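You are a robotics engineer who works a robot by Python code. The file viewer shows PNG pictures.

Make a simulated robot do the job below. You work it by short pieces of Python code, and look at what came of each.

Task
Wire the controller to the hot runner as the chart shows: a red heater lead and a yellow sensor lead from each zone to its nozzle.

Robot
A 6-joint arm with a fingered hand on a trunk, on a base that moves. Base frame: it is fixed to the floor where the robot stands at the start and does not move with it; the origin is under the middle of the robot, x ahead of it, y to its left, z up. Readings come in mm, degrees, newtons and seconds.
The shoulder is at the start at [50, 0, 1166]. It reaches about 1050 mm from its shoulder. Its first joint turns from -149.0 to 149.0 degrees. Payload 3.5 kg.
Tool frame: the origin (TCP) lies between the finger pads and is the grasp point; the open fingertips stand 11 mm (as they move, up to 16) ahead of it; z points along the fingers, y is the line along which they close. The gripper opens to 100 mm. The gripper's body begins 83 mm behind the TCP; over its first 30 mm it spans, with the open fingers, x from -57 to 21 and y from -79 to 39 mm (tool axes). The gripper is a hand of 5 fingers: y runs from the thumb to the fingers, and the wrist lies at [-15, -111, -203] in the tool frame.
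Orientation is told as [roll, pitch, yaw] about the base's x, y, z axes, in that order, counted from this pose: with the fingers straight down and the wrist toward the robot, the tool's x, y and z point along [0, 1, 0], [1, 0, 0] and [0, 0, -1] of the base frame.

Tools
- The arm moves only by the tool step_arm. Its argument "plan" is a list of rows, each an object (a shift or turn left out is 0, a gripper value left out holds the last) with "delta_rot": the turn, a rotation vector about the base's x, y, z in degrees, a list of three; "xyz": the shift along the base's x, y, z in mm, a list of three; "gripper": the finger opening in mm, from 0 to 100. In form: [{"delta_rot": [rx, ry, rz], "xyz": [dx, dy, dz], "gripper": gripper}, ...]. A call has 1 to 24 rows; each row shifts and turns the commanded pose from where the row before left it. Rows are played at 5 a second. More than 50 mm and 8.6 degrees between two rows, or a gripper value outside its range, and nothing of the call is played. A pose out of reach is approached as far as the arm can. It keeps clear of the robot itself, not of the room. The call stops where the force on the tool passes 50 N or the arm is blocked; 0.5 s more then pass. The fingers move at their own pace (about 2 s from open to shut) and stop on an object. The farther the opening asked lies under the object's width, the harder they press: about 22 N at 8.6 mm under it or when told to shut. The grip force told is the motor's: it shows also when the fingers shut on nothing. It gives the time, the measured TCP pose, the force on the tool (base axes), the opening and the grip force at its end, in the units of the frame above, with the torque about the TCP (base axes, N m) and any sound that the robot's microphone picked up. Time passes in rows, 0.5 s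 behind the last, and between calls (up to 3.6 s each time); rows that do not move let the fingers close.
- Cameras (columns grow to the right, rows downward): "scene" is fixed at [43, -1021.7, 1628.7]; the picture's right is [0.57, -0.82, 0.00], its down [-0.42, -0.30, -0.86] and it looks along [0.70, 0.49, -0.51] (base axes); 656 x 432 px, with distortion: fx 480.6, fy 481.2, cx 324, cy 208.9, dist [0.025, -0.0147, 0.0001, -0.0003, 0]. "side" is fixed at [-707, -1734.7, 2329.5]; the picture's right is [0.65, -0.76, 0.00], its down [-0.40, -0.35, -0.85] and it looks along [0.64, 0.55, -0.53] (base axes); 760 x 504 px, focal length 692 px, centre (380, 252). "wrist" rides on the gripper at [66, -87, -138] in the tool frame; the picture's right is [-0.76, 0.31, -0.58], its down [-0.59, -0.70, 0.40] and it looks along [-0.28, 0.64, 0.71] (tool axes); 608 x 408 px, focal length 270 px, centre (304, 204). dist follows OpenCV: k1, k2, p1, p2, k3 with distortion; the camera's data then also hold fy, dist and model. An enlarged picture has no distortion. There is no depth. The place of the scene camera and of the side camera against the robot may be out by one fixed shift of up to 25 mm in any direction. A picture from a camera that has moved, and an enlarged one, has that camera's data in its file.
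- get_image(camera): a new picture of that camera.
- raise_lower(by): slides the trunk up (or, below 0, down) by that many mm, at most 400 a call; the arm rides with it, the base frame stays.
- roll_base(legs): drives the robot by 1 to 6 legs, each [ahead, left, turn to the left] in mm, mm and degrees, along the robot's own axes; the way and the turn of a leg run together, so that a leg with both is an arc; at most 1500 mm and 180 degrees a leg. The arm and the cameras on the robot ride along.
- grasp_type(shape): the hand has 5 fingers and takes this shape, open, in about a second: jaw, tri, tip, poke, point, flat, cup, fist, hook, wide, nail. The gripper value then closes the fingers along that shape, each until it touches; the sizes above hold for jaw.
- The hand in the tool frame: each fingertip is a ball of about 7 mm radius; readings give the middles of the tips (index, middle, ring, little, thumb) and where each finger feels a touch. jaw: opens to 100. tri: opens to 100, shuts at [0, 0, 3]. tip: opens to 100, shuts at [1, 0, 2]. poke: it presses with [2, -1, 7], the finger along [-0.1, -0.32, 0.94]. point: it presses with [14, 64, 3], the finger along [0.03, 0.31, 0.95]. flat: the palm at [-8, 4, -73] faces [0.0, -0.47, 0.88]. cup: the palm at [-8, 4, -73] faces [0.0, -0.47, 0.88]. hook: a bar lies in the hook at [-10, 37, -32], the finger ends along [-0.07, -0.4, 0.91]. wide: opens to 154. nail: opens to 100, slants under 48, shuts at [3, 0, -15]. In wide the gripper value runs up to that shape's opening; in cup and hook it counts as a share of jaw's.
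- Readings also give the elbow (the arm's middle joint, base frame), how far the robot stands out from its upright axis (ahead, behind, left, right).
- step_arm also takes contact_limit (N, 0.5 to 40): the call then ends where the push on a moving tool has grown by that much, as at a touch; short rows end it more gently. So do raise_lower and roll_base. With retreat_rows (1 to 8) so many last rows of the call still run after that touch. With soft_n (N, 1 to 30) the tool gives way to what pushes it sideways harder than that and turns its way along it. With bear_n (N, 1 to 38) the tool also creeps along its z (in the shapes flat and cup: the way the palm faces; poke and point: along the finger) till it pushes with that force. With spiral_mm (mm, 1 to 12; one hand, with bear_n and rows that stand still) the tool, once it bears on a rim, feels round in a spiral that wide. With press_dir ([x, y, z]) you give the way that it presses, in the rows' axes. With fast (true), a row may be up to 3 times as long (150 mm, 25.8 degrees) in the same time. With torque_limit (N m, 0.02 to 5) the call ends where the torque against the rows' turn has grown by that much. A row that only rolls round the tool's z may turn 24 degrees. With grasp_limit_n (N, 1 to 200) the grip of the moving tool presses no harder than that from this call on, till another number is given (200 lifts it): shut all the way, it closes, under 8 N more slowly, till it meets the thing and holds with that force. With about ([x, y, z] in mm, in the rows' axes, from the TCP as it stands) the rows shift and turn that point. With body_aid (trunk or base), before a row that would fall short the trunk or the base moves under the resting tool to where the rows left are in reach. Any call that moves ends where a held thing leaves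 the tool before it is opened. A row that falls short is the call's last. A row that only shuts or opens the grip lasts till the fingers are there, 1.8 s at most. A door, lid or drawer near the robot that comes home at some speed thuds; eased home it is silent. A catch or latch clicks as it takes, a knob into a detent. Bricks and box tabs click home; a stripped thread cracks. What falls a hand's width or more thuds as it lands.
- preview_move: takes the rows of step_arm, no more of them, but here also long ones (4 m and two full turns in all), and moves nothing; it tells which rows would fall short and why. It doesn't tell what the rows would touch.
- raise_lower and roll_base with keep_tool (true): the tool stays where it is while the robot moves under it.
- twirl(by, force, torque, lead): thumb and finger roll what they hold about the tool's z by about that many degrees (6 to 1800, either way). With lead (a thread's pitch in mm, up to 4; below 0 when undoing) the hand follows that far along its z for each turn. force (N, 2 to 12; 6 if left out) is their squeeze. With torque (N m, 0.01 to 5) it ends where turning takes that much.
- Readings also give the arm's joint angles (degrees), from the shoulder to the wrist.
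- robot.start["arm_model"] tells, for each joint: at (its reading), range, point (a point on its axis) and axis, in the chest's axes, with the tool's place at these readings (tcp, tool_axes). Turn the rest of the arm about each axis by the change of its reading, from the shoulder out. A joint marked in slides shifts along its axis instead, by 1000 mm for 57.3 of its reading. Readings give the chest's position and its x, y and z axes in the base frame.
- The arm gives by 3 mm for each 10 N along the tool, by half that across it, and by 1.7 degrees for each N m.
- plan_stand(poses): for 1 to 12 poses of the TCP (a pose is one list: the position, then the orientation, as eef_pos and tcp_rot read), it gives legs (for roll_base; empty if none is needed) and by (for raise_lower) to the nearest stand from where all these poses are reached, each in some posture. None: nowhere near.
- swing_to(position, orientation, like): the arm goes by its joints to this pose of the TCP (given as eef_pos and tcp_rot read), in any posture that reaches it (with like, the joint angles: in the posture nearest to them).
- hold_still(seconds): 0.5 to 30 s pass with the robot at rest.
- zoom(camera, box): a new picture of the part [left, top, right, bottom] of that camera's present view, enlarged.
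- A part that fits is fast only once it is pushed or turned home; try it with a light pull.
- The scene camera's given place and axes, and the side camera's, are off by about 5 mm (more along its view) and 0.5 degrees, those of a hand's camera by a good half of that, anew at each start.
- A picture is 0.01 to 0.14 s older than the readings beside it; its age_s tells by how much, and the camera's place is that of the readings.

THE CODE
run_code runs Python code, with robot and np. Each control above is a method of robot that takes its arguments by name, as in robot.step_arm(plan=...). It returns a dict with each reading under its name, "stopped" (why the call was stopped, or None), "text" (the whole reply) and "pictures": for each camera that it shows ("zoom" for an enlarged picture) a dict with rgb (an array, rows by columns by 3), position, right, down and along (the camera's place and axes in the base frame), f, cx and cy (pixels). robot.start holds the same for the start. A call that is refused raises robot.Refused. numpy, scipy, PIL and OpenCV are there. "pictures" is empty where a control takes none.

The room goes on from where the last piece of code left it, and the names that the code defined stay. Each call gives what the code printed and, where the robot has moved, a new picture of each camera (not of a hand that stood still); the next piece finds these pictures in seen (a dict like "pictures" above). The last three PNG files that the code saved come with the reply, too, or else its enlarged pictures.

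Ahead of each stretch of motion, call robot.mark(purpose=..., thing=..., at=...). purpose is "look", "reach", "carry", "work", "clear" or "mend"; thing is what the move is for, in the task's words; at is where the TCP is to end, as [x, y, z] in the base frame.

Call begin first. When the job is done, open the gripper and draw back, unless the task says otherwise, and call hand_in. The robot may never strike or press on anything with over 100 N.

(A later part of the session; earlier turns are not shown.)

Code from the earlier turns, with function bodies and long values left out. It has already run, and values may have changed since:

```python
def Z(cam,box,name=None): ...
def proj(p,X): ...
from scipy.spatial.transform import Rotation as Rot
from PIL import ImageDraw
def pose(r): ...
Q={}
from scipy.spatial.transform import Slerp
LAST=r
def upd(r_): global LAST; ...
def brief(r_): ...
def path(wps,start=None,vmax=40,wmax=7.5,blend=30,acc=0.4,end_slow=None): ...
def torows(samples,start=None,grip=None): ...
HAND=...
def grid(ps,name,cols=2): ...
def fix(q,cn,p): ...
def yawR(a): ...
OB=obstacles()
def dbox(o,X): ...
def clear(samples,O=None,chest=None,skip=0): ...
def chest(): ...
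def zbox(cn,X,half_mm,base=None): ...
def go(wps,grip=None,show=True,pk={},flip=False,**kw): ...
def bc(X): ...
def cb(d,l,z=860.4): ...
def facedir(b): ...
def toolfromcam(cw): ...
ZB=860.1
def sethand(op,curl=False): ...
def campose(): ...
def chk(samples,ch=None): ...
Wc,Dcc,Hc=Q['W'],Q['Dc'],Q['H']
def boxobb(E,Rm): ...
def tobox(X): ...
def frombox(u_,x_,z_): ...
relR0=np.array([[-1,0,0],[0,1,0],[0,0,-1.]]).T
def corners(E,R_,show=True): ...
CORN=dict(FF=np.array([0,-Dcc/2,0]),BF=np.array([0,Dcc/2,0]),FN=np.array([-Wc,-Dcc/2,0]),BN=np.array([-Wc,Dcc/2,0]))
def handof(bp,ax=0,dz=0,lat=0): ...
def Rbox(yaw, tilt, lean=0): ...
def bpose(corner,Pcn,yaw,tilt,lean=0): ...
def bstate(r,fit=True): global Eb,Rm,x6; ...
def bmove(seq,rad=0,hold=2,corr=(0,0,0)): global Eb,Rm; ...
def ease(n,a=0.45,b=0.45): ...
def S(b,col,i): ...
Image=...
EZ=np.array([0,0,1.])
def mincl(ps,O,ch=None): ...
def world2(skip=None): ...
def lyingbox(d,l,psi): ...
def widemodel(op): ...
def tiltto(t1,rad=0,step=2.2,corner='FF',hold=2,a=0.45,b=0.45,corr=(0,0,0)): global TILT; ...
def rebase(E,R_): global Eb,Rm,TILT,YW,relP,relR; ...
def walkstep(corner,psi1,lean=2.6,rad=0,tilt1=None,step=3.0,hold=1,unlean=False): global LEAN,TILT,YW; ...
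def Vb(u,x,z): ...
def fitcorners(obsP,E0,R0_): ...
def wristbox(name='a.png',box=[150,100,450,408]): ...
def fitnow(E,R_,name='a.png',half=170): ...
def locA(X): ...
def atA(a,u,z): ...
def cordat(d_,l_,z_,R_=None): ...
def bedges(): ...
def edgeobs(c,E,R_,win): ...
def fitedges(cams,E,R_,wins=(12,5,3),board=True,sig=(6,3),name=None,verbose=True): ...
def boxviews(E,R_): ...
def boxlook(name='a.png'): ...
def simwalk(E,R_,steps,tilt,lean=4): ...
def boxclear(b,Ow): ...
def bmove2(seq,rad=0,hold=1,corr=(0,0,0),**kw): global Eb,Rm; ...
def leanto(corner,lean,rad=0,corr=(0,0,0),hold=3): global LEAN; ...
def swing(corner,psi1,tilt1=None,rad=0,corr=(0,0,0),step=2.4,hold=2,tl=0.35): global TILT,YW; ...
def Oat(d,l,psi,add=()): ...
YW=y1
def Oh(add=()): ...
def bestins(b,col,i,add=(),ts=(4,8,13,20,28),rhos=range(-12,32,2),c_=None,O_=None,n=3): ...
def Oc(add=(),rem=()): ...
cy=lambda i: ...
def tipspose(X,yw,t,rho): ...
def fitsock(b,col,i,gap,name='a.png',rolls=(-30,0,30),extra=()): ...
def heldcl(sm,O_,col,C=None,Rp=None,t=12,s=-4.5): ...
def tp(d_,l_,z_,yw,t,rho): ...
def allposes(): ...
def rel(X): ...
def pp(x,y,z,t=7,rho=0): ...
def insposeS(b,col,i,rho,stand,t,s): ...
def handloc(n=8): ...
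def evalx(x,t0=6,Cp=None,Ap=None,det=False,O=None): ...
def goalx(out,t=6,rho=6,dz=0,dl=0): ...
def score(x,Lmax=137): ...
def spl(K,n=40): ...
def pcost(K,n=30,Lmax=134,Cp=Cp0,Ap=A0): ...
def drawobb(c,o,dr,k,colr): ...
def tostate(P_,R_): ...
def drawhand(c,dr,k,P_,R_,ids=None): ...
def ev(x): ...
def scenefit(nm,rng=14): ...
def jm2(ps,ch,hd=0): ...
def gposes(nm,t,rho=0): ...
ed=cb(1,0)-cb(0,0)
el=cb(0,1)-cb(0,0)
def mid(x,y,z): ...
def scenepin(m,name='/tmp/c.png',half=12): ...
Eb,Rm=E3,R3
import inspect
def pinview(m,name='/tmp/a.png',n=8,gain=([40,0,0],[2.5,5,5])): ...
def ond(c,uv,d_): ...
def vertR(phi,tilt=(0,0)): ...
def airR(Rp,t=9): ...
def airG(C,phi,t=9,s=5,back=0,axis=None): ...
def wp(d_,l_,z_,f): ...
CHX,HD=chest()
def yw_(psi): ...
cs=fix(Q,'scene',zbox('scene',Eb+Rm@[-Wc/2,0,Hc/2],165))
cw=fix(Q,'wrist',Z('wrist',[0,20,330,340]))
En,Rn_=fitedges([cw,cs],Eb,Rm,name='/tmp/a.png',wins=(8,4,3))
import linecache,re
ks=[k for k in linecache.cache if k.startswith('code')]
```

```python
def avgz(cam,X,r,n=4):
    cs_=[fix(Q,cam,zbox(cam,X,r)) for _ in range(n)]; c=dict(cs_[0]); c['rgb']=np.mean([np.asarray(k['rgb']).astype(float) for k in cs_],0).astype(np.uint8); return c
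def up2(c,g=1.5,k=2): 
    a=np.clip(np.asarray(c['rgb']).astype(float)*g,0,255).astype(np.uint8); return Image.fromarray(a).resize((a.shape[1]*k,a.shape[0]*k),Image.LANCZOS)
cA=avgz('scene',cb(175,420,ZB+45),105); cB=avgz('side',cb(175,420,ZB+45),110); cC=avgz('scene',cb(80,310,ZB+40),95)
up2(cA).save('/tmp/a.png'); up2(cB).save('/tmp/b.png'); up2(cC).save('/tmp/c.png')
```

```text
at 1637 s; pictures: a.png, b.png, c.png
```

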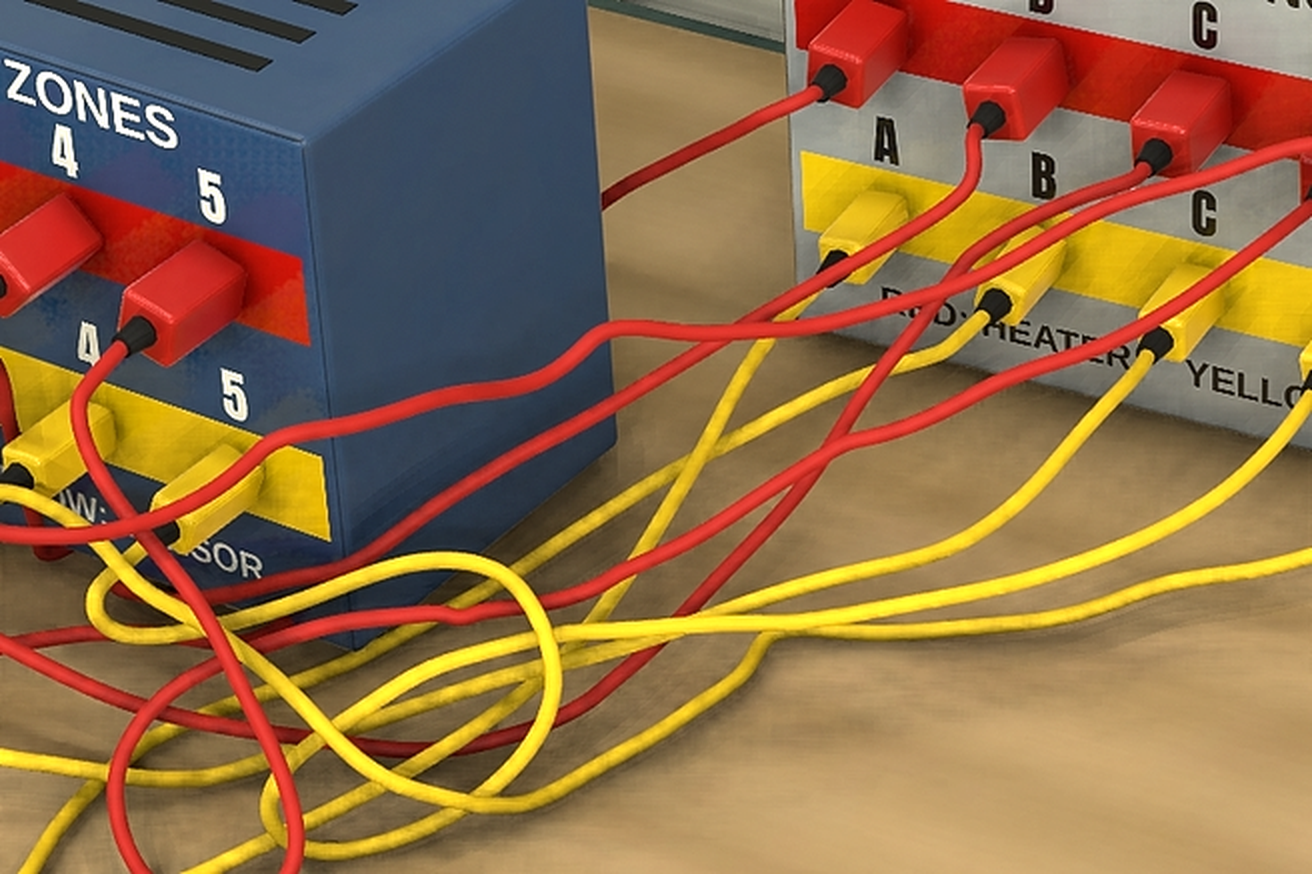

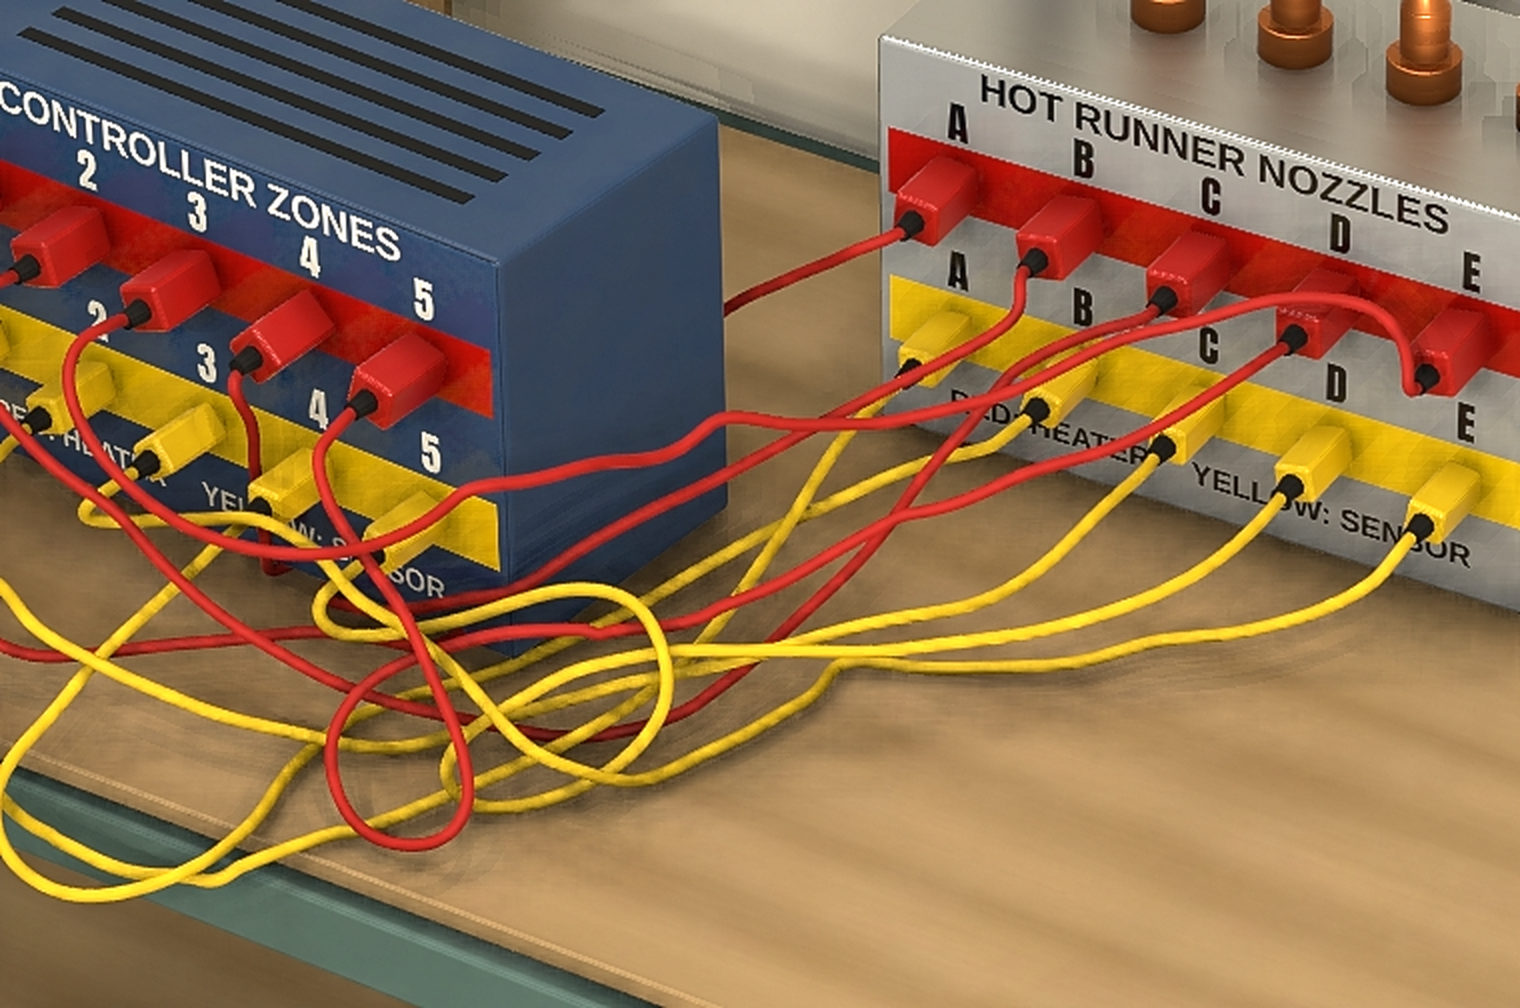

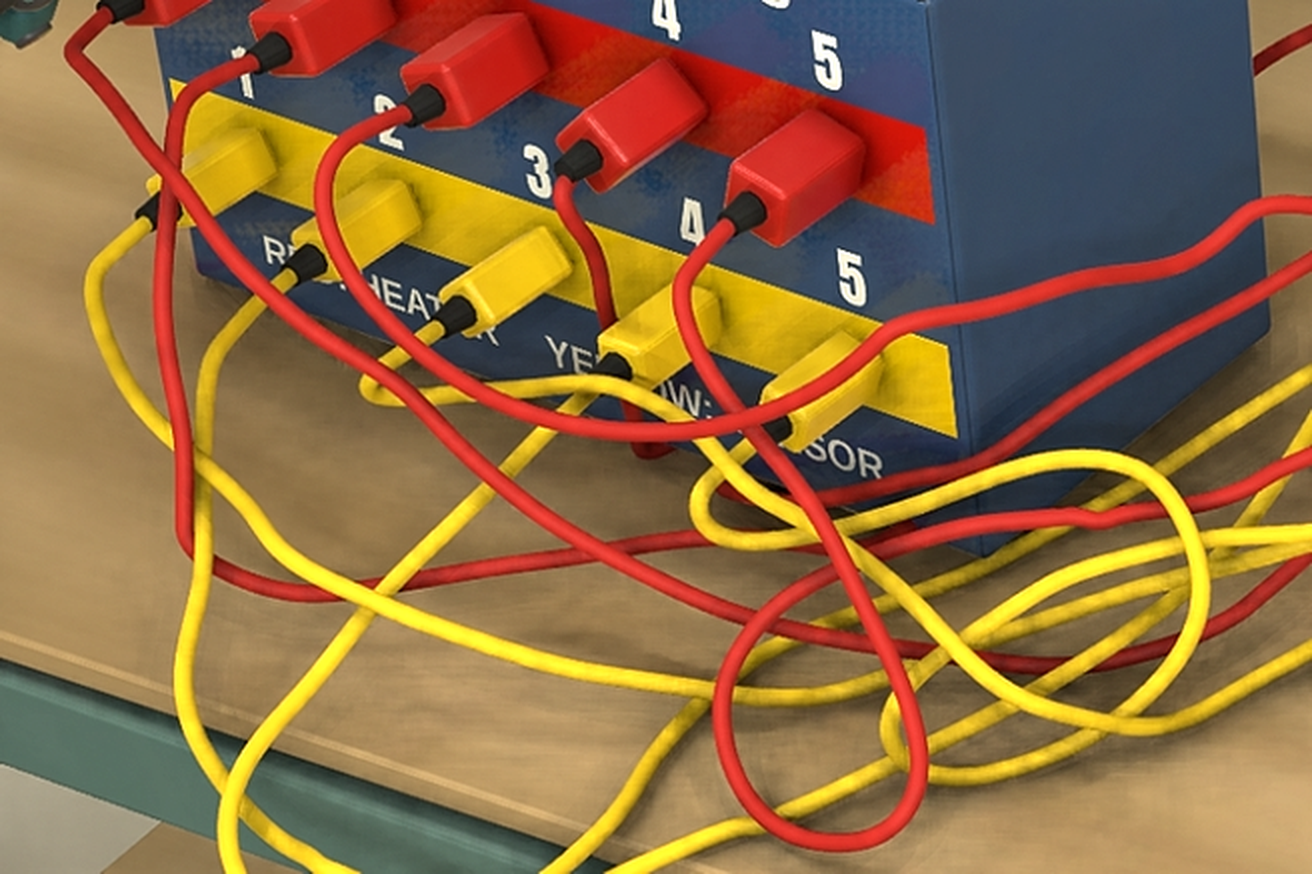

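```python
from scipy.optimize import minimize
Eb,Rm=En,Rn_; STAND=(Eb,Rm); OB['c']=boxobb(Eb,Rm)
dh=facedir('h'); AB=[S('h','r',i)-dh*35 for i in range(5)]; AY=[S('h','y',i)-dh*35 for i in range(5)]
def inbox(b,X): E,R_=b; return R_.T@(X-E)
def r3len(b):
    Bp=inbox(b,AB[1]); ex=np.array([-74,-Dcc/2-2,2.])
    def L(h,two):
        p2=np.array([2,-Dcc/2-2,h[0]]); p1=np.array([2,Dcc/2+2,h[1]]); return np.linalg.norm(ex-p2)+(np.linalg.norm(p2-p1)+np.linalg.norm(p1-Bp) if two else np.linalg.norm(p2-Bp))
    if Bp[1]<-Dcc/2: return np.linalg.norm(Bp-ex)
    return minimize(L,[30,60],args=(Bp[0]<2,),bounds=[(2,144)]*2).fun
def r4len(b):
    Ap=inbox(b,AB[0]); ex=np.array([-37,Dcc/2+2,2.])
    if Ap[1]>Dcc/2+2: return np.linalg.norm(Ap-ex)
    return minimize(lambda h:np.linalg.norm(ex-[2,Dcc/2+2,h[0]])+np.linalg.norm(Ap-[2,Dcc/2+2,h[0]]),[30],bounds=[(2,144)]).fun
Oh={k:v for k,v in Oc().items() if k[0]=='h' or k in('nozzles','sign','wall')}; print(list(Oh))
def bclear(b):
    o=boxobb(*b); best=(999,'')
    for k,(c,A,h) in Oh.items():
        if k in('wall','sign'): continue
        g=np.array([[x,y,z] for x in np.linspace(-1,1,9 if h.max()>50 else 3) for y in np.linspace(-1,1,9 if h.max()>50 else 3) for z in np.linspace(-1,1,9 if h.max()>50 else 3)])*h
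        best=min(best,(round(float(dbox(o,c+g@A.T).min()),1),k))
    return best
print('now r3',r3len((Eb,Rm)),'r4',r4len((Eb,Rm)))
FF0=(Eb+Rm@CORN['FF']).copy(); FF0[2]=860.2
for p1 in (94,105,112,118,125):
    print(p1,[(t,l,round(r3len(bpose('FF',FF0,yw_(p1),t,l)))) for t,l in ((38,0),(38,6),(45,0),(45,6),(45,-8))],bc(corners(*bpose('FF',FF0,yw_(p1),0),False)['BF']).round())
def final(BF1,p2,p3):
    E,R_=bpose('BF',BF1,yw_(p2),0); NB=E+R_@CORN['BN']; b=bpose('BN',NB,yw_(p3),0); c=bc(b[0]+b[1]@[-Wc/2,0,0]); return b,c,np.hypot(*(c-[147,326]))
for p1 in (105,112,118,125):
    BF1=corners(*bpose('FF',FF0,yw_(p1),0),False)['BF']
    for p2 in (44,48,52,56):
        b,c,e=final(BF1,p2,29)
        print(p1,p2,'centre',c.round(),round(e),'r4',round(r4len(b)),'clear',bclear(b),'| tilted',[(t,l,bclear(bpose('BF',BF1,yw_(p2),t,-l))[0]) for t,l in ((30,3),(30,8),(38,3),(38,8))])
```

```text
['h', 'nozzles', 'wall', 'sign', 'hr3', 'hr3b', 'hy0', 'hy0b', 'hr2', 'hr2b', 'hy3', 'hy3b', 'hy2', 'hy2b', 'hr4', 'hr4b', 'hr1', 'hr1b', 'hr0', 'hr0b', 'hy4', 'hy4b', 'hy1', 'hy1b']
now r3 268.496885984113 r4 128.16029422851236
94 [(38, 0, 265), (38, 6, 268), (45, 0, 266), (45, 6, 268), (45, -8, 269)] [221. 378.]
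105 [(38, 0, 272), (38, 6, 272), (45, 0, 276), (45, 6, 274), (45, -8, 281)] [217. 399.]
112 [(38, 0, 278), (38, 6, 277), (45, 0, 283), (45, 6, 280), (45, -8, 290)] [213. 411.]
118 [(38, 0, 284), (38, 6, 282), (45, 0, 289), (45, 6, 285), (45, -8, 297)] [208. 422.]
125 [(38, 0, 292), (38, 6, 288), (45, 0, 296), (45, 6, 291), (45, -8, 305)] [201. 433.]
105 44 centre [124. 339.] 27 r4 147 clear (33.4, 'hr0b') | tilted [(30, 3, 3.1), (30, 8, -6.0), (38, 3, -6.3), (38, 8, -6.0)]
105 48 centre [136. 327.] 12 r4 157 clear (28.5, 'hr0b') | tilted [(30, 3, 6.2), (30, 8, -2.9), (38, 3, -6.0), (38, 8, -5.4)]
105 52 centre [148. 316.] 10 r4 167 clear (22.6, 'hr0b') | tilted [(30, 3, 9.3), (30, 8, 0.2), (38, 3, -5.4), (38, 8, -5.9)]
105 56 centre [162. 307.] 24 r4 178 clear (15.5, 'hr0b') | tilted [(30, 3, 12.0), (30, 8, 3.2), (38, 3, -5.4), (38, 8, -6.3)]
112 44 centre [119. 351.] 37 r4 138 clear (31.0, 'hr0b') | tilted [(30, 3, 5.9), (30, 8, 5.9), (38, 3, -9.7), (38, 8, -10.5)]
112 48 centre [131. 340.] 21 r4 147 clear (26.1, 'hr0b') | tilted [(30, 3, 5.9), (30, 8, 6.3), (38, 3, -7.8), (38, 8, -10.7)]
112 52 centre [144. 329.] 4 r4 157 clear (20.1, 'hr0b') | tilted [(30, 3, 5.6), (30, 8, 5.2), (38, 3, -5.4), (38, 8, -9.5)]
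112 56 centre [158. 319.] 12 r4 167 clear (13.1, 'hr0b') | tilted [(30, 3, 6.5), (30, 8, 5.0), (38, 3, -0.3), (38, 8, -7.1)]
118 44 centre [115. 362.] 48 r4 132 clear (30.2, 'hr0b') | tilted [(30, 3, 2.6), (30, 8, 2.5), (38, 3, -4.8), (38, 8, -10.9)]
118 48 centre [127. 350.] 32 r4 139 clear (25.3, 'hr0b') | tilted [(30, 3, 5.4), (30, 8, 1.7), (38, 3, 0.0), (38, 8, -9.0)]
118 52 centre [139. 339.] 15 r4 148 clear (19.3, 'hr0b') | tilted [(30, 3, 8.3), (30, 8, 0.9), (38, 3, 4.8), (38, 8, -4.3)]
118 56 centre [153. 330.] 7 r4 158 clear (12.3, 'hr0b') | tilted [(30, 3, 11.3), (30, 8, 3.7), (38, 3, 9.5), (38, 8, 0.4)]
125 44 centre [108. 373.] 61 r4 126 clear (30.7, 'hr0b') | tilted [(30, 3, 9.7), (30, 8, 2.9), (38, 3, 8.2), (38, 8, -0.9)]
125 48 centre [120. 361.] 45 r4 131 clear (25.9, 'hr0b') | tilted [(30, 3, 13.4), (30, 8, 5.2), (38, 3, 9.6), (38, 8, 3.6)]
125 52 centre [132. 351.] 29 r4 139 clear (19.9, 'hr0b') | tilted [(30, 3, 17.4), (30, 8, 8.3), (38, 3, 9.8), (38, 8, 8.1)]
125 56 centre [146. 341.] 15 r4 148 clear (12.9, 'hr0b') | tilted [(30, 3, 21.6), (30, 8, 12.4), (38, 3, 9.8), (38, 8, 8.1)]
at 1637 s; pictures: none, as the robot has not moved
```

```python
HAND[:]=widemodel(109)
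BF1=corners(*bpose('FF',FF0,yw_(110),0),False)['BF']; print(bc(BF1))
for p2 in (100,85,70,62,55,50,45,42):
    print(p2,[(l,max([t for t in range(15,50) if bclear(bpose('BF',BF1,yw_(p2),t,-l))[0]>=7] or [0])) for l in (4,6,8)],'r3',round(r3len(bpose('BF',BF1,yw_(p2),40,-6))),'r4',round(r4len(bpose('BF',BF1,yw_(p2),0,0))))
for p2,p3 in ((45,31),(46,31),(47,32),(44,31)):
    b,c,e=final(BF1,p2,p3); print(p2,p3,c.round(),round(e),round(r4len(b)),bclear(b))
relP=np.array([-102-Wc/2,57-Dcc/2,133]); relR=relR0.copy()
seq=[(Eb,Rm)]+[bpose('FF',FF0,yw_(94),t) for t in (10,20,30,42)]+[bpose('FF',FF0,yw_(p),42,4.3) for p in (94,102,110)]+[bpose('BF',BF1,yw_(p),t,-6) for p,t in ((110,42),(95,42),(80,42),(68,38),(56,32),(45,28))]+[bpose('BF',BF1,yw_(45),t) for t in (28,14,0)]
hs=[handof(b) for b in seq]; hs=[(frombox(-102,57,190),hs[0][1])]+hs+[(hs[-1][0]+EZ*50,hs[-1][1])]
print([ (bc(p).round().tolist(),round(p[2]-ZB)) for p,_ in hs[::3]])
res=[]
for x in range(-150,200,25):
    for y in range(-500,-50,50):
        res.append((jm2(hs,(x,y,1212),HD),x,y))
print(sorted(res)[::-1][:12]); print([jm2([h],CHX,HD) for h in hs]); print(clear(hs,Oh))
```

```text
[214.3 407.8]
100 [(4, 49), (6, 49), (8, 49)] r3 265 r4 114
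85 [(4, 49), (6, 49), (8, 49)] r3 252 r4 118
70 [(4, 44), (6, 43), (8, 32)] r3 239 r4 121
62 [(4, 31), (6, 29), (8, 29)] r3 234 r4 122
55 [(4, 30), (6, 30), (8, 29)] r3 235 r4 124
50 [(4, 30), (6, 30), (8, 19)] r3 238 r4 124
45 [(4, 30), (6, 20), (8, 17)] r3 243 r4 125
42 [(4, 30), (6, 19), (8, 17)] r3 246 r4 125
45 31 [120. 347.] 35 138 (32.1, 'hr0b')
46 31 [123. 344.] 30 140 (31.0, 'hr0b')
47 32 [124. 343.] 29 139 (30.8, 'hr0b')
44 31 [117. 350.] 39 136 (33.0, 'hr0b')
[([188.0, 150.0], 188), ([180.0, 213.0], 201), ([155.0, 298.0], 250), ([216.0, 328.0], 251), ([155.0, 332.0], 245), ([84.0, 351.0], 221), ([21.0, 288.0], 183)]
[(15, 50, -500), (14, 50, -450), (14, 25, -450), (13, 75, -500), (11, 0, -450), (9, 50, -400), (9, 25, -400), (9, 25, -500), (9, 0, -400), (9, -25, -400), (8, 75, -450), (6, 100, -500)]
[23, 24, 30, 32, 33, 31, 39, 42, 45, 24, 19, 11, 8, 10, 2, 1, 11, 23, 20]
{}
at 1637 s; pictures: none, as the robot has not moved
```

```python
relF=np.diag([1.,-1,-1]); pF=np.array([100-Wc/2,-2.5,133])
b45=bpose('BF',BF1,yw_(45),0); NB=b45[0]+b45[1]@CORN['BN']
sq=[bpose('BN',NB,yw_(p),t) for p,t in ((45,0),(45,-5),(38,-5),(29,-5),(29,0))]
hf=[(E+R_@pF,R_@relF) for E,R_ in sq]; hf=[(hf[0][0]+EZ*55,hf[0][1])]+hf+[(hf[-1][0]+EZ*60,hf[-1][1])]
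print(clear(hf,Oh))
seq=[(Eb,Rm)]+[bpose('FF',FF0,yw_(94),t) for t in (10,20,30,40)]+[bpose('FF',FF0,yw_(p),40,4.3) for p in (94,102,110)]+[bpose('BF',BF1,yw_(p),t,-5) for p,t in ((110,40),(95,40),(80,40),(70,35),(62,29),(52,29),(44,28))]+[bpose('BF',BF1,yw_(44),t) for t in (28,14,0)]
hs=[handof(b) for b in seq]; hs=[(frombox(-102,57,190),hs[0][1])]+hs+[(hs[-1][0]+EZ*50,hs[-1][1])]
res=[]
for x in range(-50,150,25):
    for y in range(-550,-275,25):
        res.append((jm2(hs,(x,y,1212),HD),jm2(hf,(x,y,1212),HD),x,y))
print(sorted(res,key=lambda t:-min(t[:2]))[:10])
# turn between the two grips
for ch in ((50,-450,1212),):
    for dirn in (1,-1):
        ps=[(cb(90,350,ZB+215),yawR(dirn*a)@hs[-1][1]) for a in range(0,181,20)]; print(dirn,[jm2([p],ch,HD) for p in ps])
```

```text
{}
[(0, 0, 50, -300), (1, -1, 50, -325), (-1, -1, 75, -300), (3, -2, 75, -350), (1, -2, 75, -325), (3, -3, 50, -350), (4, -3, 75, -375), (-3, -3, 100, -350), (6, -4, 50, -375), (5, -4, 75, -400)]
1 [26, 6, -8, -20, -32, -44, -52, -56, -15, -10]
-1 [26, 28, 24, 25, 31, 31, 19, 7, -2, -10]
at 1637 s; pictures: none, as the robot has not moved
```

```python
pF=np.array([86-Wc/2,2.5,133]); hf=[(E+R_@pF,R_@relR0) for E,R_ in sq]; hf=[(hf[0][0]+EZ*50,hf[0][1])]+hf+[(hf[-1][0]+EZ*60,hf[-1][1])]
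print(clear(hf,Oh)); res=[]
for x in range(-50,175,25):
    for y in range(-600,-275,25):
        res.append((jm2(hs,(x,y,1212),HD),jm2(hf,(x,y,1212),HD),x,y))
print(sorted(res,key=lambda t:-min(t[:2]))[:10]); print([r_ for r_ in res if r_[3]==-425])
```

```text
{'h': (35.7, 5, 9)}
[(15, 16, 75, -525), (15, 14, 50, -500), (13, 14, 75, -500), (13, 20, 100, -575), (13, 22, 125, -600), (15, 12, 50, -475), (12, 18, 75, -550), (12, 18, 100, -550), (11, 15, 50, -525), (13, 10, 25, -475)]
[(2, -9, -50, -425), (8, -2, -25, -425), (10, 5, 0, -425), (10, 8, 25, -425), (10, 8, 50, -425), (6, 8, 75, -425), (0, 8, 100, -425), (-7, 8, 125, -425), (-14, 8, 150, -425)]
at 1637 s; pictures: none, as the robot has not moved
```

```python
cd=fix(Q,'side',robot.get_image(camera='side')['pictures']['side']); cw=fix(Q,'wrist',robot.get_image(camera='wrist')['pictures']['wrist']); ims=[]
for c in (cd,cw):
    im=Image.fromarray(np.asarray(c['rgb'])); dr=ImageDraw.Draw(im)
    for a in np.radians(np.arange(0,360,6)):
        X=np.array([48+330*np.cos(a),-492+330*np.sin(a),0])
        if (X-c['position'])@c['along']>50:
            u,v=proj(c,X); dr.ellipse([u-2,v-2,u+2,v+2],fill=(0,255,0))
    ims.append(np.array(im))
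grid(ims,'/tmp/a.png')
Dl=np.array([50,-490,0])-np.r_[CHX[:2],0]; print(Dl,yawR(-HD)@Dl)
Rgp=Rm@relR0; Hv=(frombox(-102,57,190),Rgp); Gp=(frombox(-102,57,133),Rgp)
sethand(26); P_,R_=pose(LAST); H0=(Hv[0]-Dl+EZ*8,Rgp); print(bc(H0[0]))
W=[(P_+EZ*45-el*25,R_),H0]; sm=path(W,vmax=40,blend=25); print(len(sm),chk(sm),clear(sm,Oc()),[jm2([p],CHX,HD) for p in sm])
HAND[:]=widemodel(128); print(clear([(H0[0]+Dl*f,Rgp) for f in np.linspace(0,1,8)],Oc()),clear([Hv,Gp],Oc()))
```

```text
[  71.5 -187.4    0. ] [  69.7 -188.1    0. ]
[145.9 -46.2]
16 [] {} [13, 10, 13, 16, 20, 24, 28, 28, 28, 28, 27, 25, 23, 21, 18, 17]
{} {'c': (5.0, 1, 0), 'cr0': (20.8, 1, 0), 'cr0b': (28.2, 1, 0)}
at 1637 s; pictures: a.png
```

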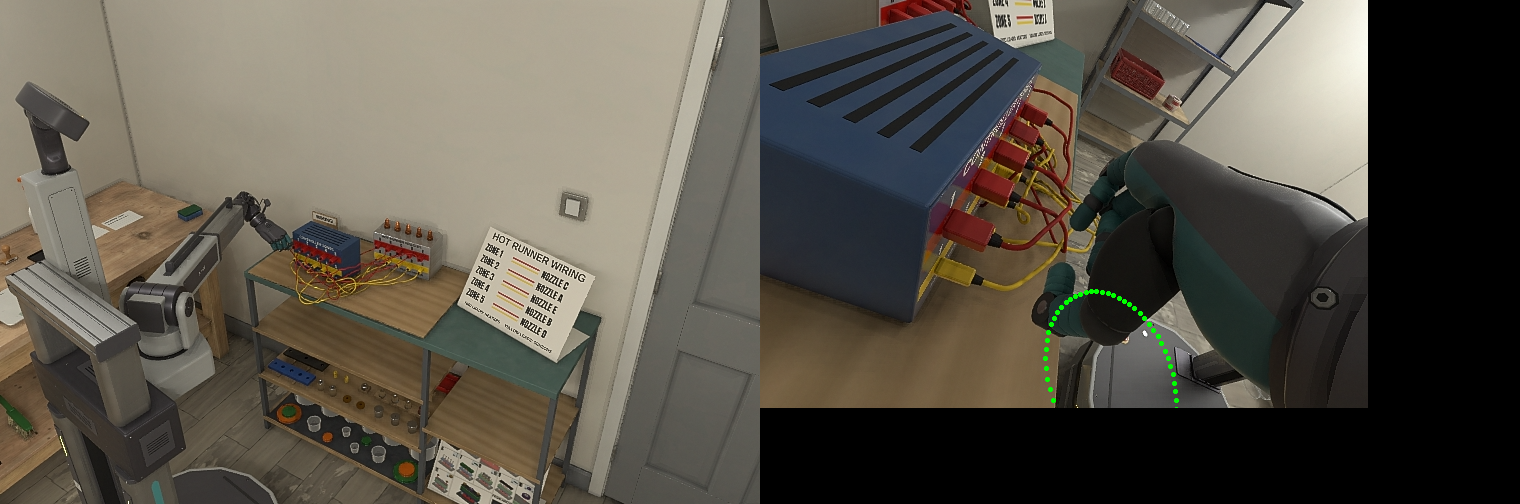

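```python
sethand(26); Hv2=(Hv[0]+EZ*6,Rgp)
W=[(P_+EZ*55-ed*4,R_),(frombox(-108,20,200),Slerp([0,1],Rot.from_matrix([R_,Rgp]))(0.6).as_matrix()),Hv2]; pk=dict(vmax=40,blend=25,end_slow=0.3)
sm=path(W,**pk); print(len(sm),chk(sm),clear(sm,Oc()),[jm2([p],CHX,HD) for p in sm])
assert not chk(sm) and mincl(sm,Oc())[0]>20
robot.mark(purpose='reach',thing='controller (near end), to put it back where it stood',at=[float(x) for x in Gp[0]])
go(W,pk=pk)
r=upd(robot.grasp_type(shape='wide')); HAND[:]=widemodel(154)
r=upd(robot.roll_base(legs=[[70,-188,0]],keep_tool=True)); brief(r); CHX,HD=chest(); print(CHX,HD)
cw,cs=boxviews(Eb,Rm); E1,R1_=fitedges([cw,cs],Eb,Rm,name='/tmp/a.png',wins=(10,5,3))
Pc,Rc,Pn,Rn=campose(); print(tobox(Pc))
```

```text
17 [] {} [13, 11, 14, 18, 22, 26, 30, 31, 31, 30, 29, 29, 29, 27, 26, 24, 23]
stopped: None | t: 1641.3 | eef_pos: [818.5, -42.9, 1054.6] | tcp_rot: [-1.7, 1.1, 4.8] | force: [-0.3, -0.7, 0.1] | moment: [0.0, -0.01, 0.03] | grip_width: 26.7 | grasp_force: 0.1 | fingertips: [[2.6, 21.3, -14.2], [-8.6, -11.9, -33.8], [-23.5, -16.6, -41.4], [-32.7, -15.9, -49.2], [1.8, -21.0, -15.7]] | joint angles: [-18.9, 94.0, 0.0, 14.1, -11.3, -59.7, 16.7] | joints allow a turn about the tool's z of: [70.0, -80.0]
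stopped: None | t: 1646.8 | eef_pos: [815.5, -39.2, 1055.0] | tcp_rot: [-1.7, 1.0, 4.9] | force: [-0.2, 1.0, -0.6] | moment: [-0.03, -0.03, 0.0] | grip_width: 153.3 | grasp_force: 0.0 | fingertips: [[6.2, 83.3, -19.6], [-10.3, 84.2, -15.8], [-27.8, 83.7, -20.0], [-47.3, 75.3, -42.5], [0.3, -85.0, -13.8]] | joint angles: [-34.5, 93.9, 0.0, 15.3, -20.5, -63.9, 33.8]
[  48.6 -485.7 1209.9] 0.6302911802957036
n [90, 92] med 0.49 psi,tilt,lean [93.8 -1.2 -1.2] {'FF': ([113.0, 370.0], 3.6), 'BF': ([222.0, 377.0], 1.4)}
[-105.2   56.   196.2]
at 1647 s; pictures: scene, wrist, side, a.png
```

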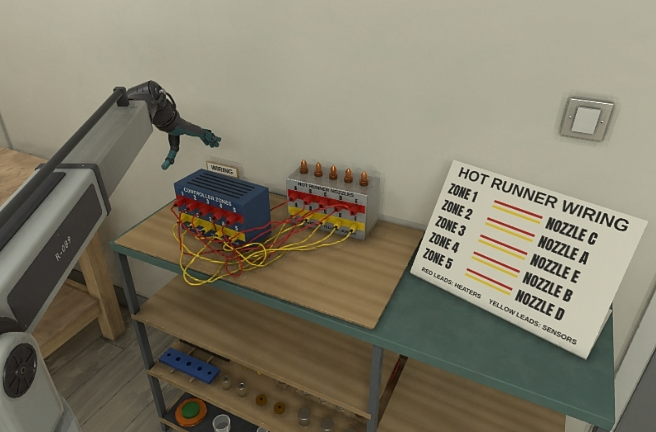

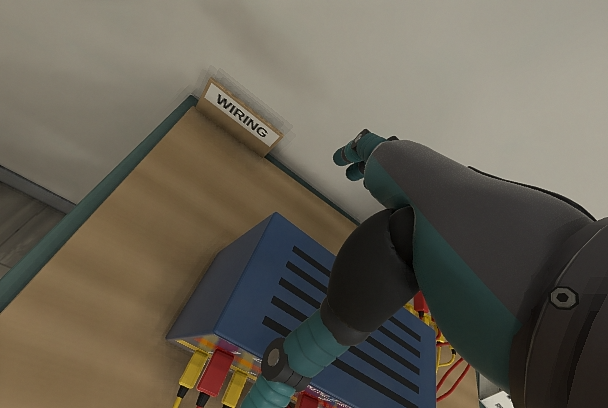

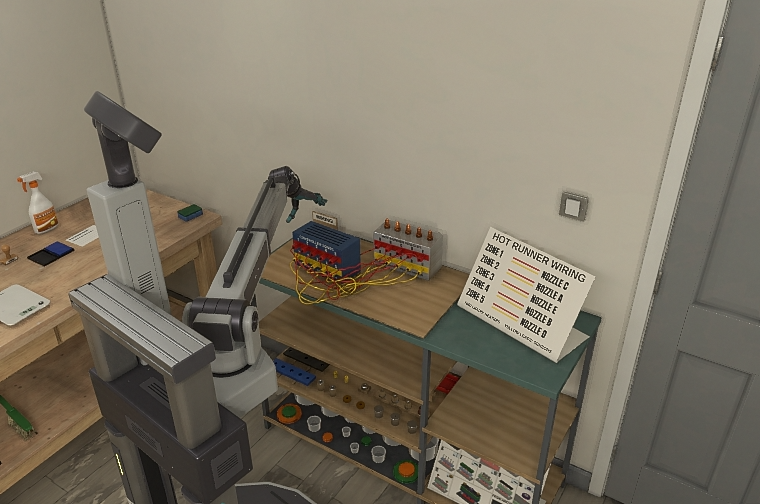

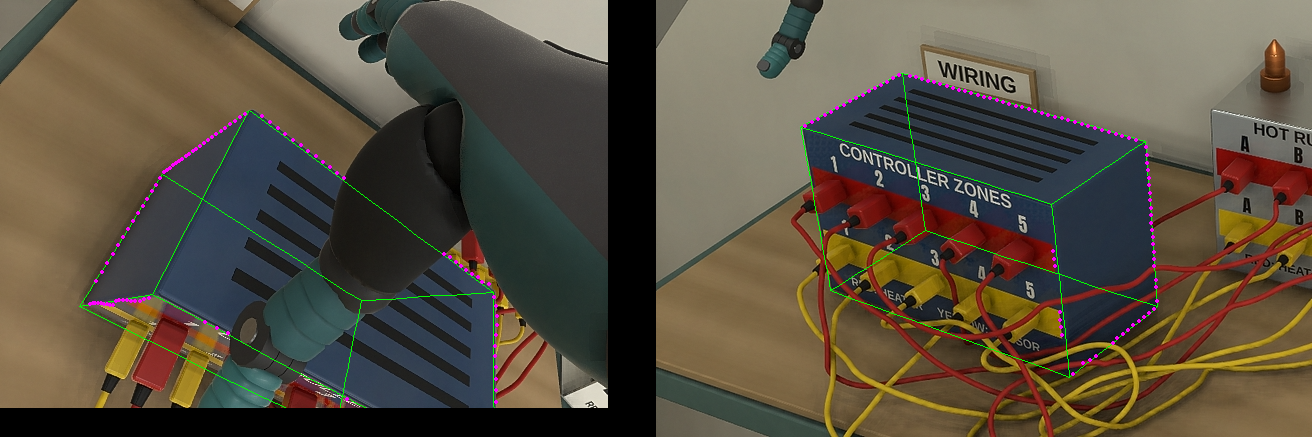

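```python
Eb,Rm=E1,R1_; OB['c']=boxobb(Eb,Rm); HAND[:]=widemodel(124)
Rgp=Rm@relR0; Gp=(frombox(-101,56.5,132),Rgp)
Pc,Rc,Pn,Rn=campose(); sm=path([(frombox(-101,56.5,165),Rgp),Gp],start=(Pc,Rc),vmax=13,blend=8)
r=upd(robot.step_arm(plan=torows(sm,start=(Pc,Rc),grip=124),grasp_limit_n=200)); brief(r)
Pc,Rc,Pn,Rn=campose(); print(tobox(Pc))
assert not r.get('touch') and np.linalg.norm(r['force'])<3 and abs(tobox(Pc)[1]-56.5)<3
r=upd(robot.step_arm(plan=[{'gripper':60},{},{}],grasp_limit_n=200)); brief(r)
Pc,Rc,Pn,Rn=campose(); print('hand in box',tobox(Pc),[None if t is None else tobox(Pc+Rc@np.array(t)).round(1) for t in r['touch']])
cw,cs=boxviews(Eb,Rm); a1=fitedges([cw],Eb,Rm,wins=(8,4,3)); a3=fitedges([cw,cs],Eb,Rm,name='/tmp/a.png',wins=(8,4,3))
Pc,Rc=toolfromcam(cw); REF=(Rc.T@(a1[0]-Pc),Rc.T@a1[1]); print('hand at',(a1[1].T@(Pc-a1[0])+[Wc/2,Dcc/2,0]).round(1))
```

```text
stopped: None | t: 1648.7 | eef_pos: [815.1, -43.9, 989.2] | tcp_rot: [-1.3, 1.4, 4.9] | force: [0.1, 1.2, 0.1] | moment: [-0.02, 0.0, 0.02] | grip_width: 125.2 | grasp_force: 0.0 | fingertips: [[6.5, 66.7, -7.5], [-11.2, 69.0, -3.9], [-25.8, 68.8, -6.9], [-44.5, 64.8, -29.2], [0.3, -71.0, -3.0]] | joint angles: [-34.0, 89.0, 0.0, 15.0, -20.7, -59.2, 35.2] | joints allow a turn about the tool's z of: [50.0, -90.0]
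[-100.1   54.7  132.2]
stopped: None | t: 1650.2 | eef_pos: [815.4, -44.8, 993.8] | tcp_rot: [-1.2, 0.6, 5.2] | force: [1.2, 0.0, 4.5] | mean force: [1.89, 0.08, 2.27] | moment: [0.11, -0.3, 0.18] | grip_width: 103.8 | grasp_force: 22.3 | fingertips: [[4.8, 60.7, -1.9], [-11.0, 57.8, 2.3], [-27.3, 61.2, -1.5], [-44.3, 49.9, -19.4], [0.2, -61.5, 0.6]] | touch: [[7.2, 53.2, -11.9], [-10.8, 52.5, -11.1], [-28.4, 52.9, -10.7], None, [0.3, -56.6, -1.4]] | joint angles: [-34.0, 89.1, 0.0, 15.0, -20.9, -58.6, 35.1] | joints allow a turn about the tool's z of: [50.0, -90.0]
hand in box [-100.    56.2  135.5] [array([-107.5,  109.2,  147.9]), array([-89.5, 108.7, 147. ]), array([-71.9, 109.2, 146.6]), None, array([-99.9,  -0.4, 136.4])]
n [62] med 0.15 psi,tilt,lean [93.4 -0.7 -0.5] {'FF': ([113.0, 371.0], 3.8), 'BF': ([222.0, 378.0], 2.9)}
n [58, 81] med 0.32 psi,tilt,lean [93.8 -1.2 -0.2] {'FF': ([112.0, 371.0], 3.4), 'BF': ([221.0, 378.0], 3.0)}
hand at [-101.5   58.7  132.8]
at 1650 s; pictures: scene, wrist, side, a.png
```

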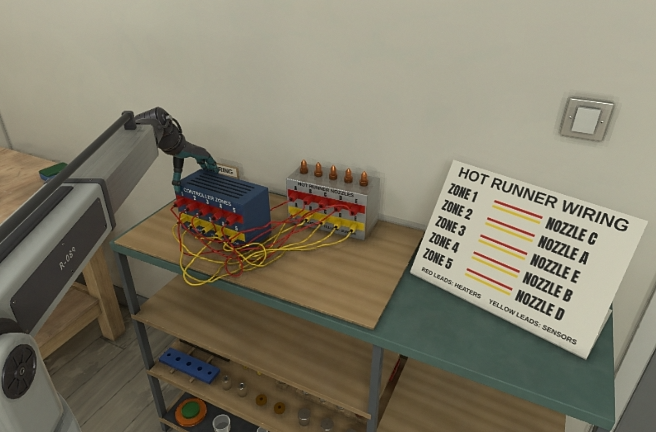

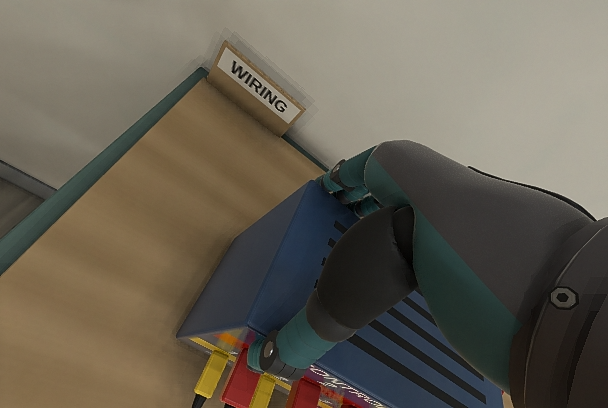

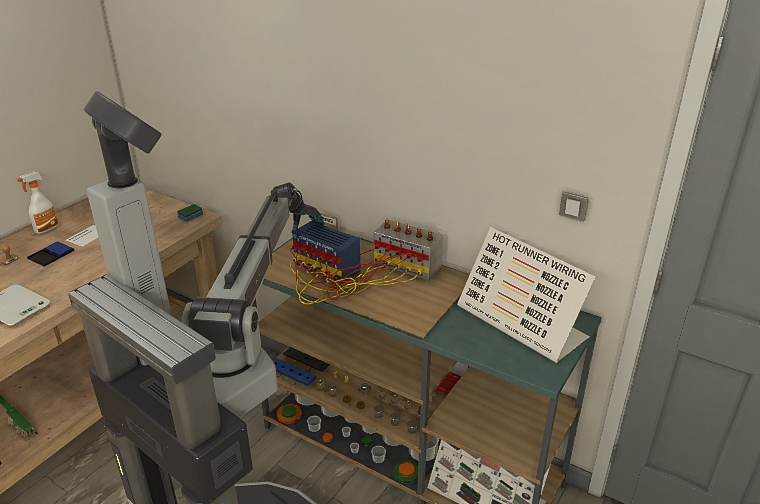

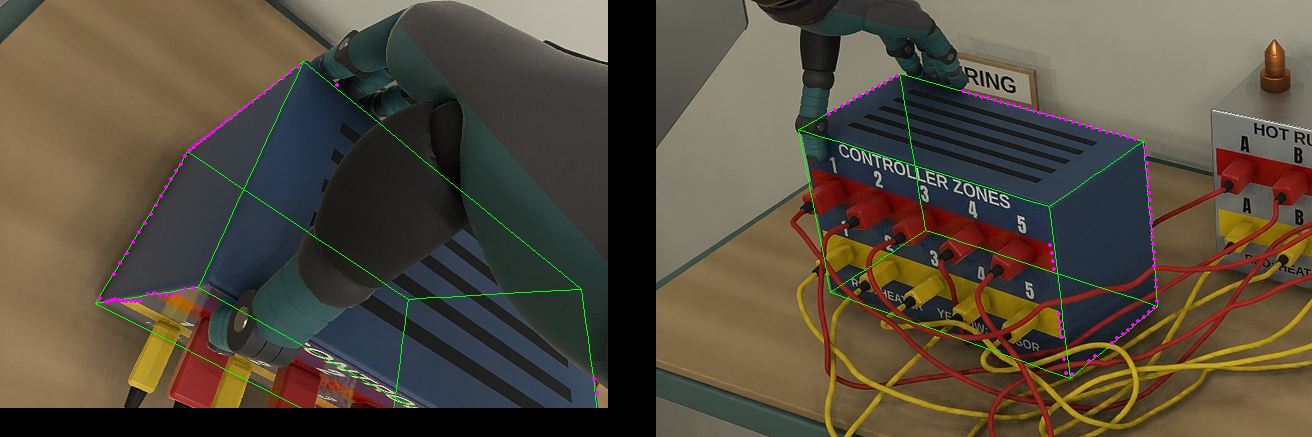

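```python
Eb,Rm=a3; rebase(Eb,Rm); LEAN=0; HAND[:]=widemodel(109)
robot.mark(purpose='carry',thing='controller (walk it back to where it stood)',at=[float(x) for x in hs[-2][0]])
U=yawR(YW)[:,0]
r=upd(robot.step_arm(plan=[{'xyz':[float(x) for x in (U*2.4+[0,0,5.5])/3]}]*3)); bstate(r)
assert r['grasp_force']>18 and not r['stopped']
r=tiltto(14,rad=-3.5,a=0.35); bstate(r); print(r['force'])
E1,R1_=boxlook('/tmp/a.png')
```

```text
psi 93.8 tilt -1.2 rel [-219.8    4.8  135.1]
F radial(+ = pressing),tang,back [ 1.8 -4.3  0.4] M(rad,tan,y) [ 0.1  0.2 -0. ] grip 21.9 [[7.1, 53.2, -11.3], [-9.9, 55.0, -10.3], [-28.5, 54.2, -10.9], None, [0.6, -55.8, -3.1]] None None
F radial(+ = pressing),tang,back [  0.3 -16.8   2.3] M(rad,tan,y) [ 0.2  0.5 -0.1] grip 22.3 [[9.2, 55.8, -8.2], [-8.7, 55.2, -3.2], [-27.2, 55.1, -9.4], None, [3.8, -54.7, -1.2]] None None
[2.6, 12.2, -11.2]
in grip: turn about box axes (long,back,up) [ 2.  -2.1 -0.6] hand at [-95.5  61.7 133. ]
n [60, 72] med 0.27 psi,tilt,lean [93.1 12.8 -1.4] {'FF': ([112.0, 373.0], 1.1), 'BF': ([221.0, 379.0], -1.6)}
at 1654 s; pictures: scene, wrist, side, a.png
```

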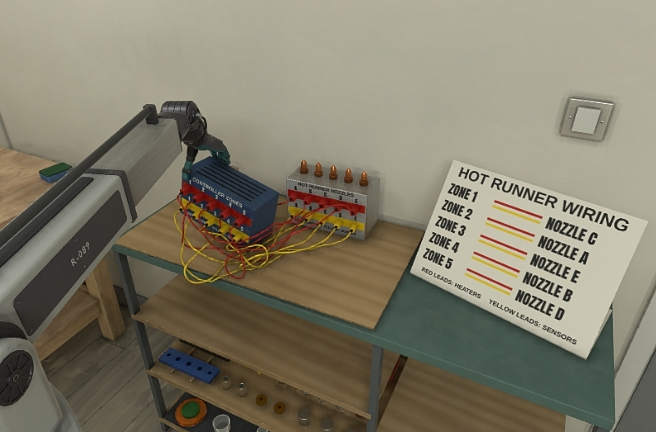

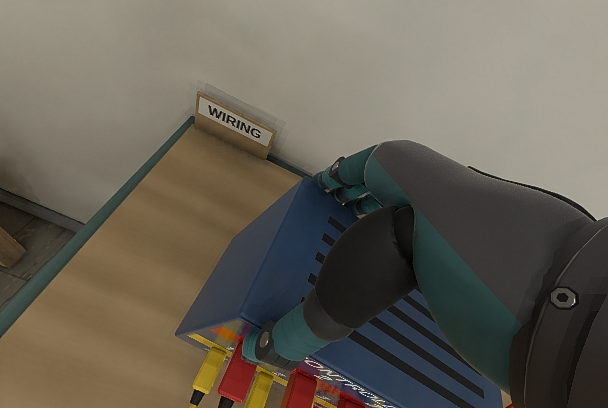

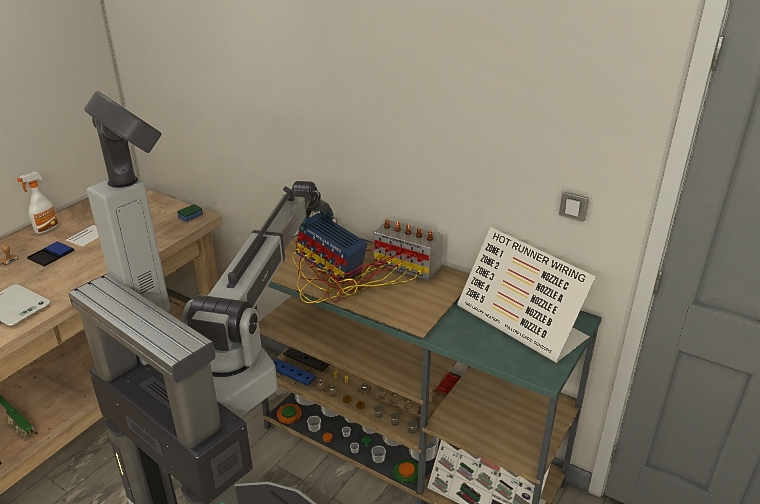

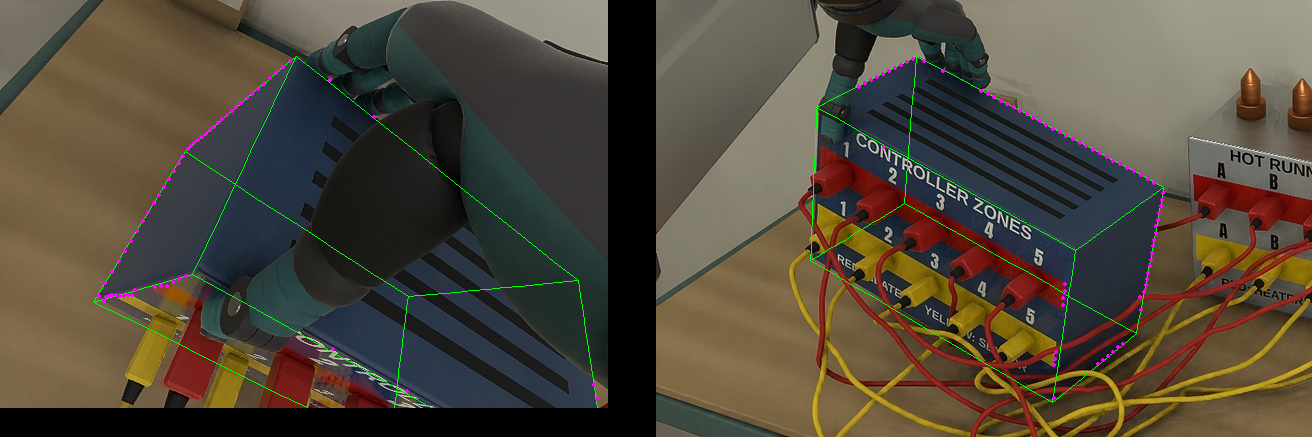

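```python
r=tiltto(41.5,rad=-5.5); F=bstate(r); print(r['force'],r['fingertips'])
E1,R1_=boxlook('/tmp/a.png')
cA=avgz('scene',cb(190,430,ZB+55),105,2); up2(cA,k=1).save('/tmp/b.png')
```

```text
F radial(+ = pressing),tang,back [ 3.6 -6.3  3.8] M(rad,tan,y) [-0.1  0.3 -0. ] grip 21.9 [[9.3, 55.9, -7.7], [-9.5, 55.3, -5.1], [-27.9, 55.7, -9.0], None, [3.8, -53.8, -1.5]] None None
[1.8, 7.1, 0.6] [[7.5, 63.0, -2.6], [-9.9, 60.7, 3.4], [-28.5, 62.7, -2.8], [-44.3, 49.9, -19.4], [4.8, -58.7, 3.1]]
in grip: turn about box axes (long,back,up) [-0.9 -0.1 -0.1] hand at [-97.6  55.9 135.9]
n [60, 29] med 0.19 psi,tilt,lean [92.7 41.6 -1. ] {'FF': ([111.0, 373.0], 0.5), 'BF': ([220.0, 379.0], -1.5)}
at 1658 s; pictures: scene, wrist, side, a.png, b.png
```

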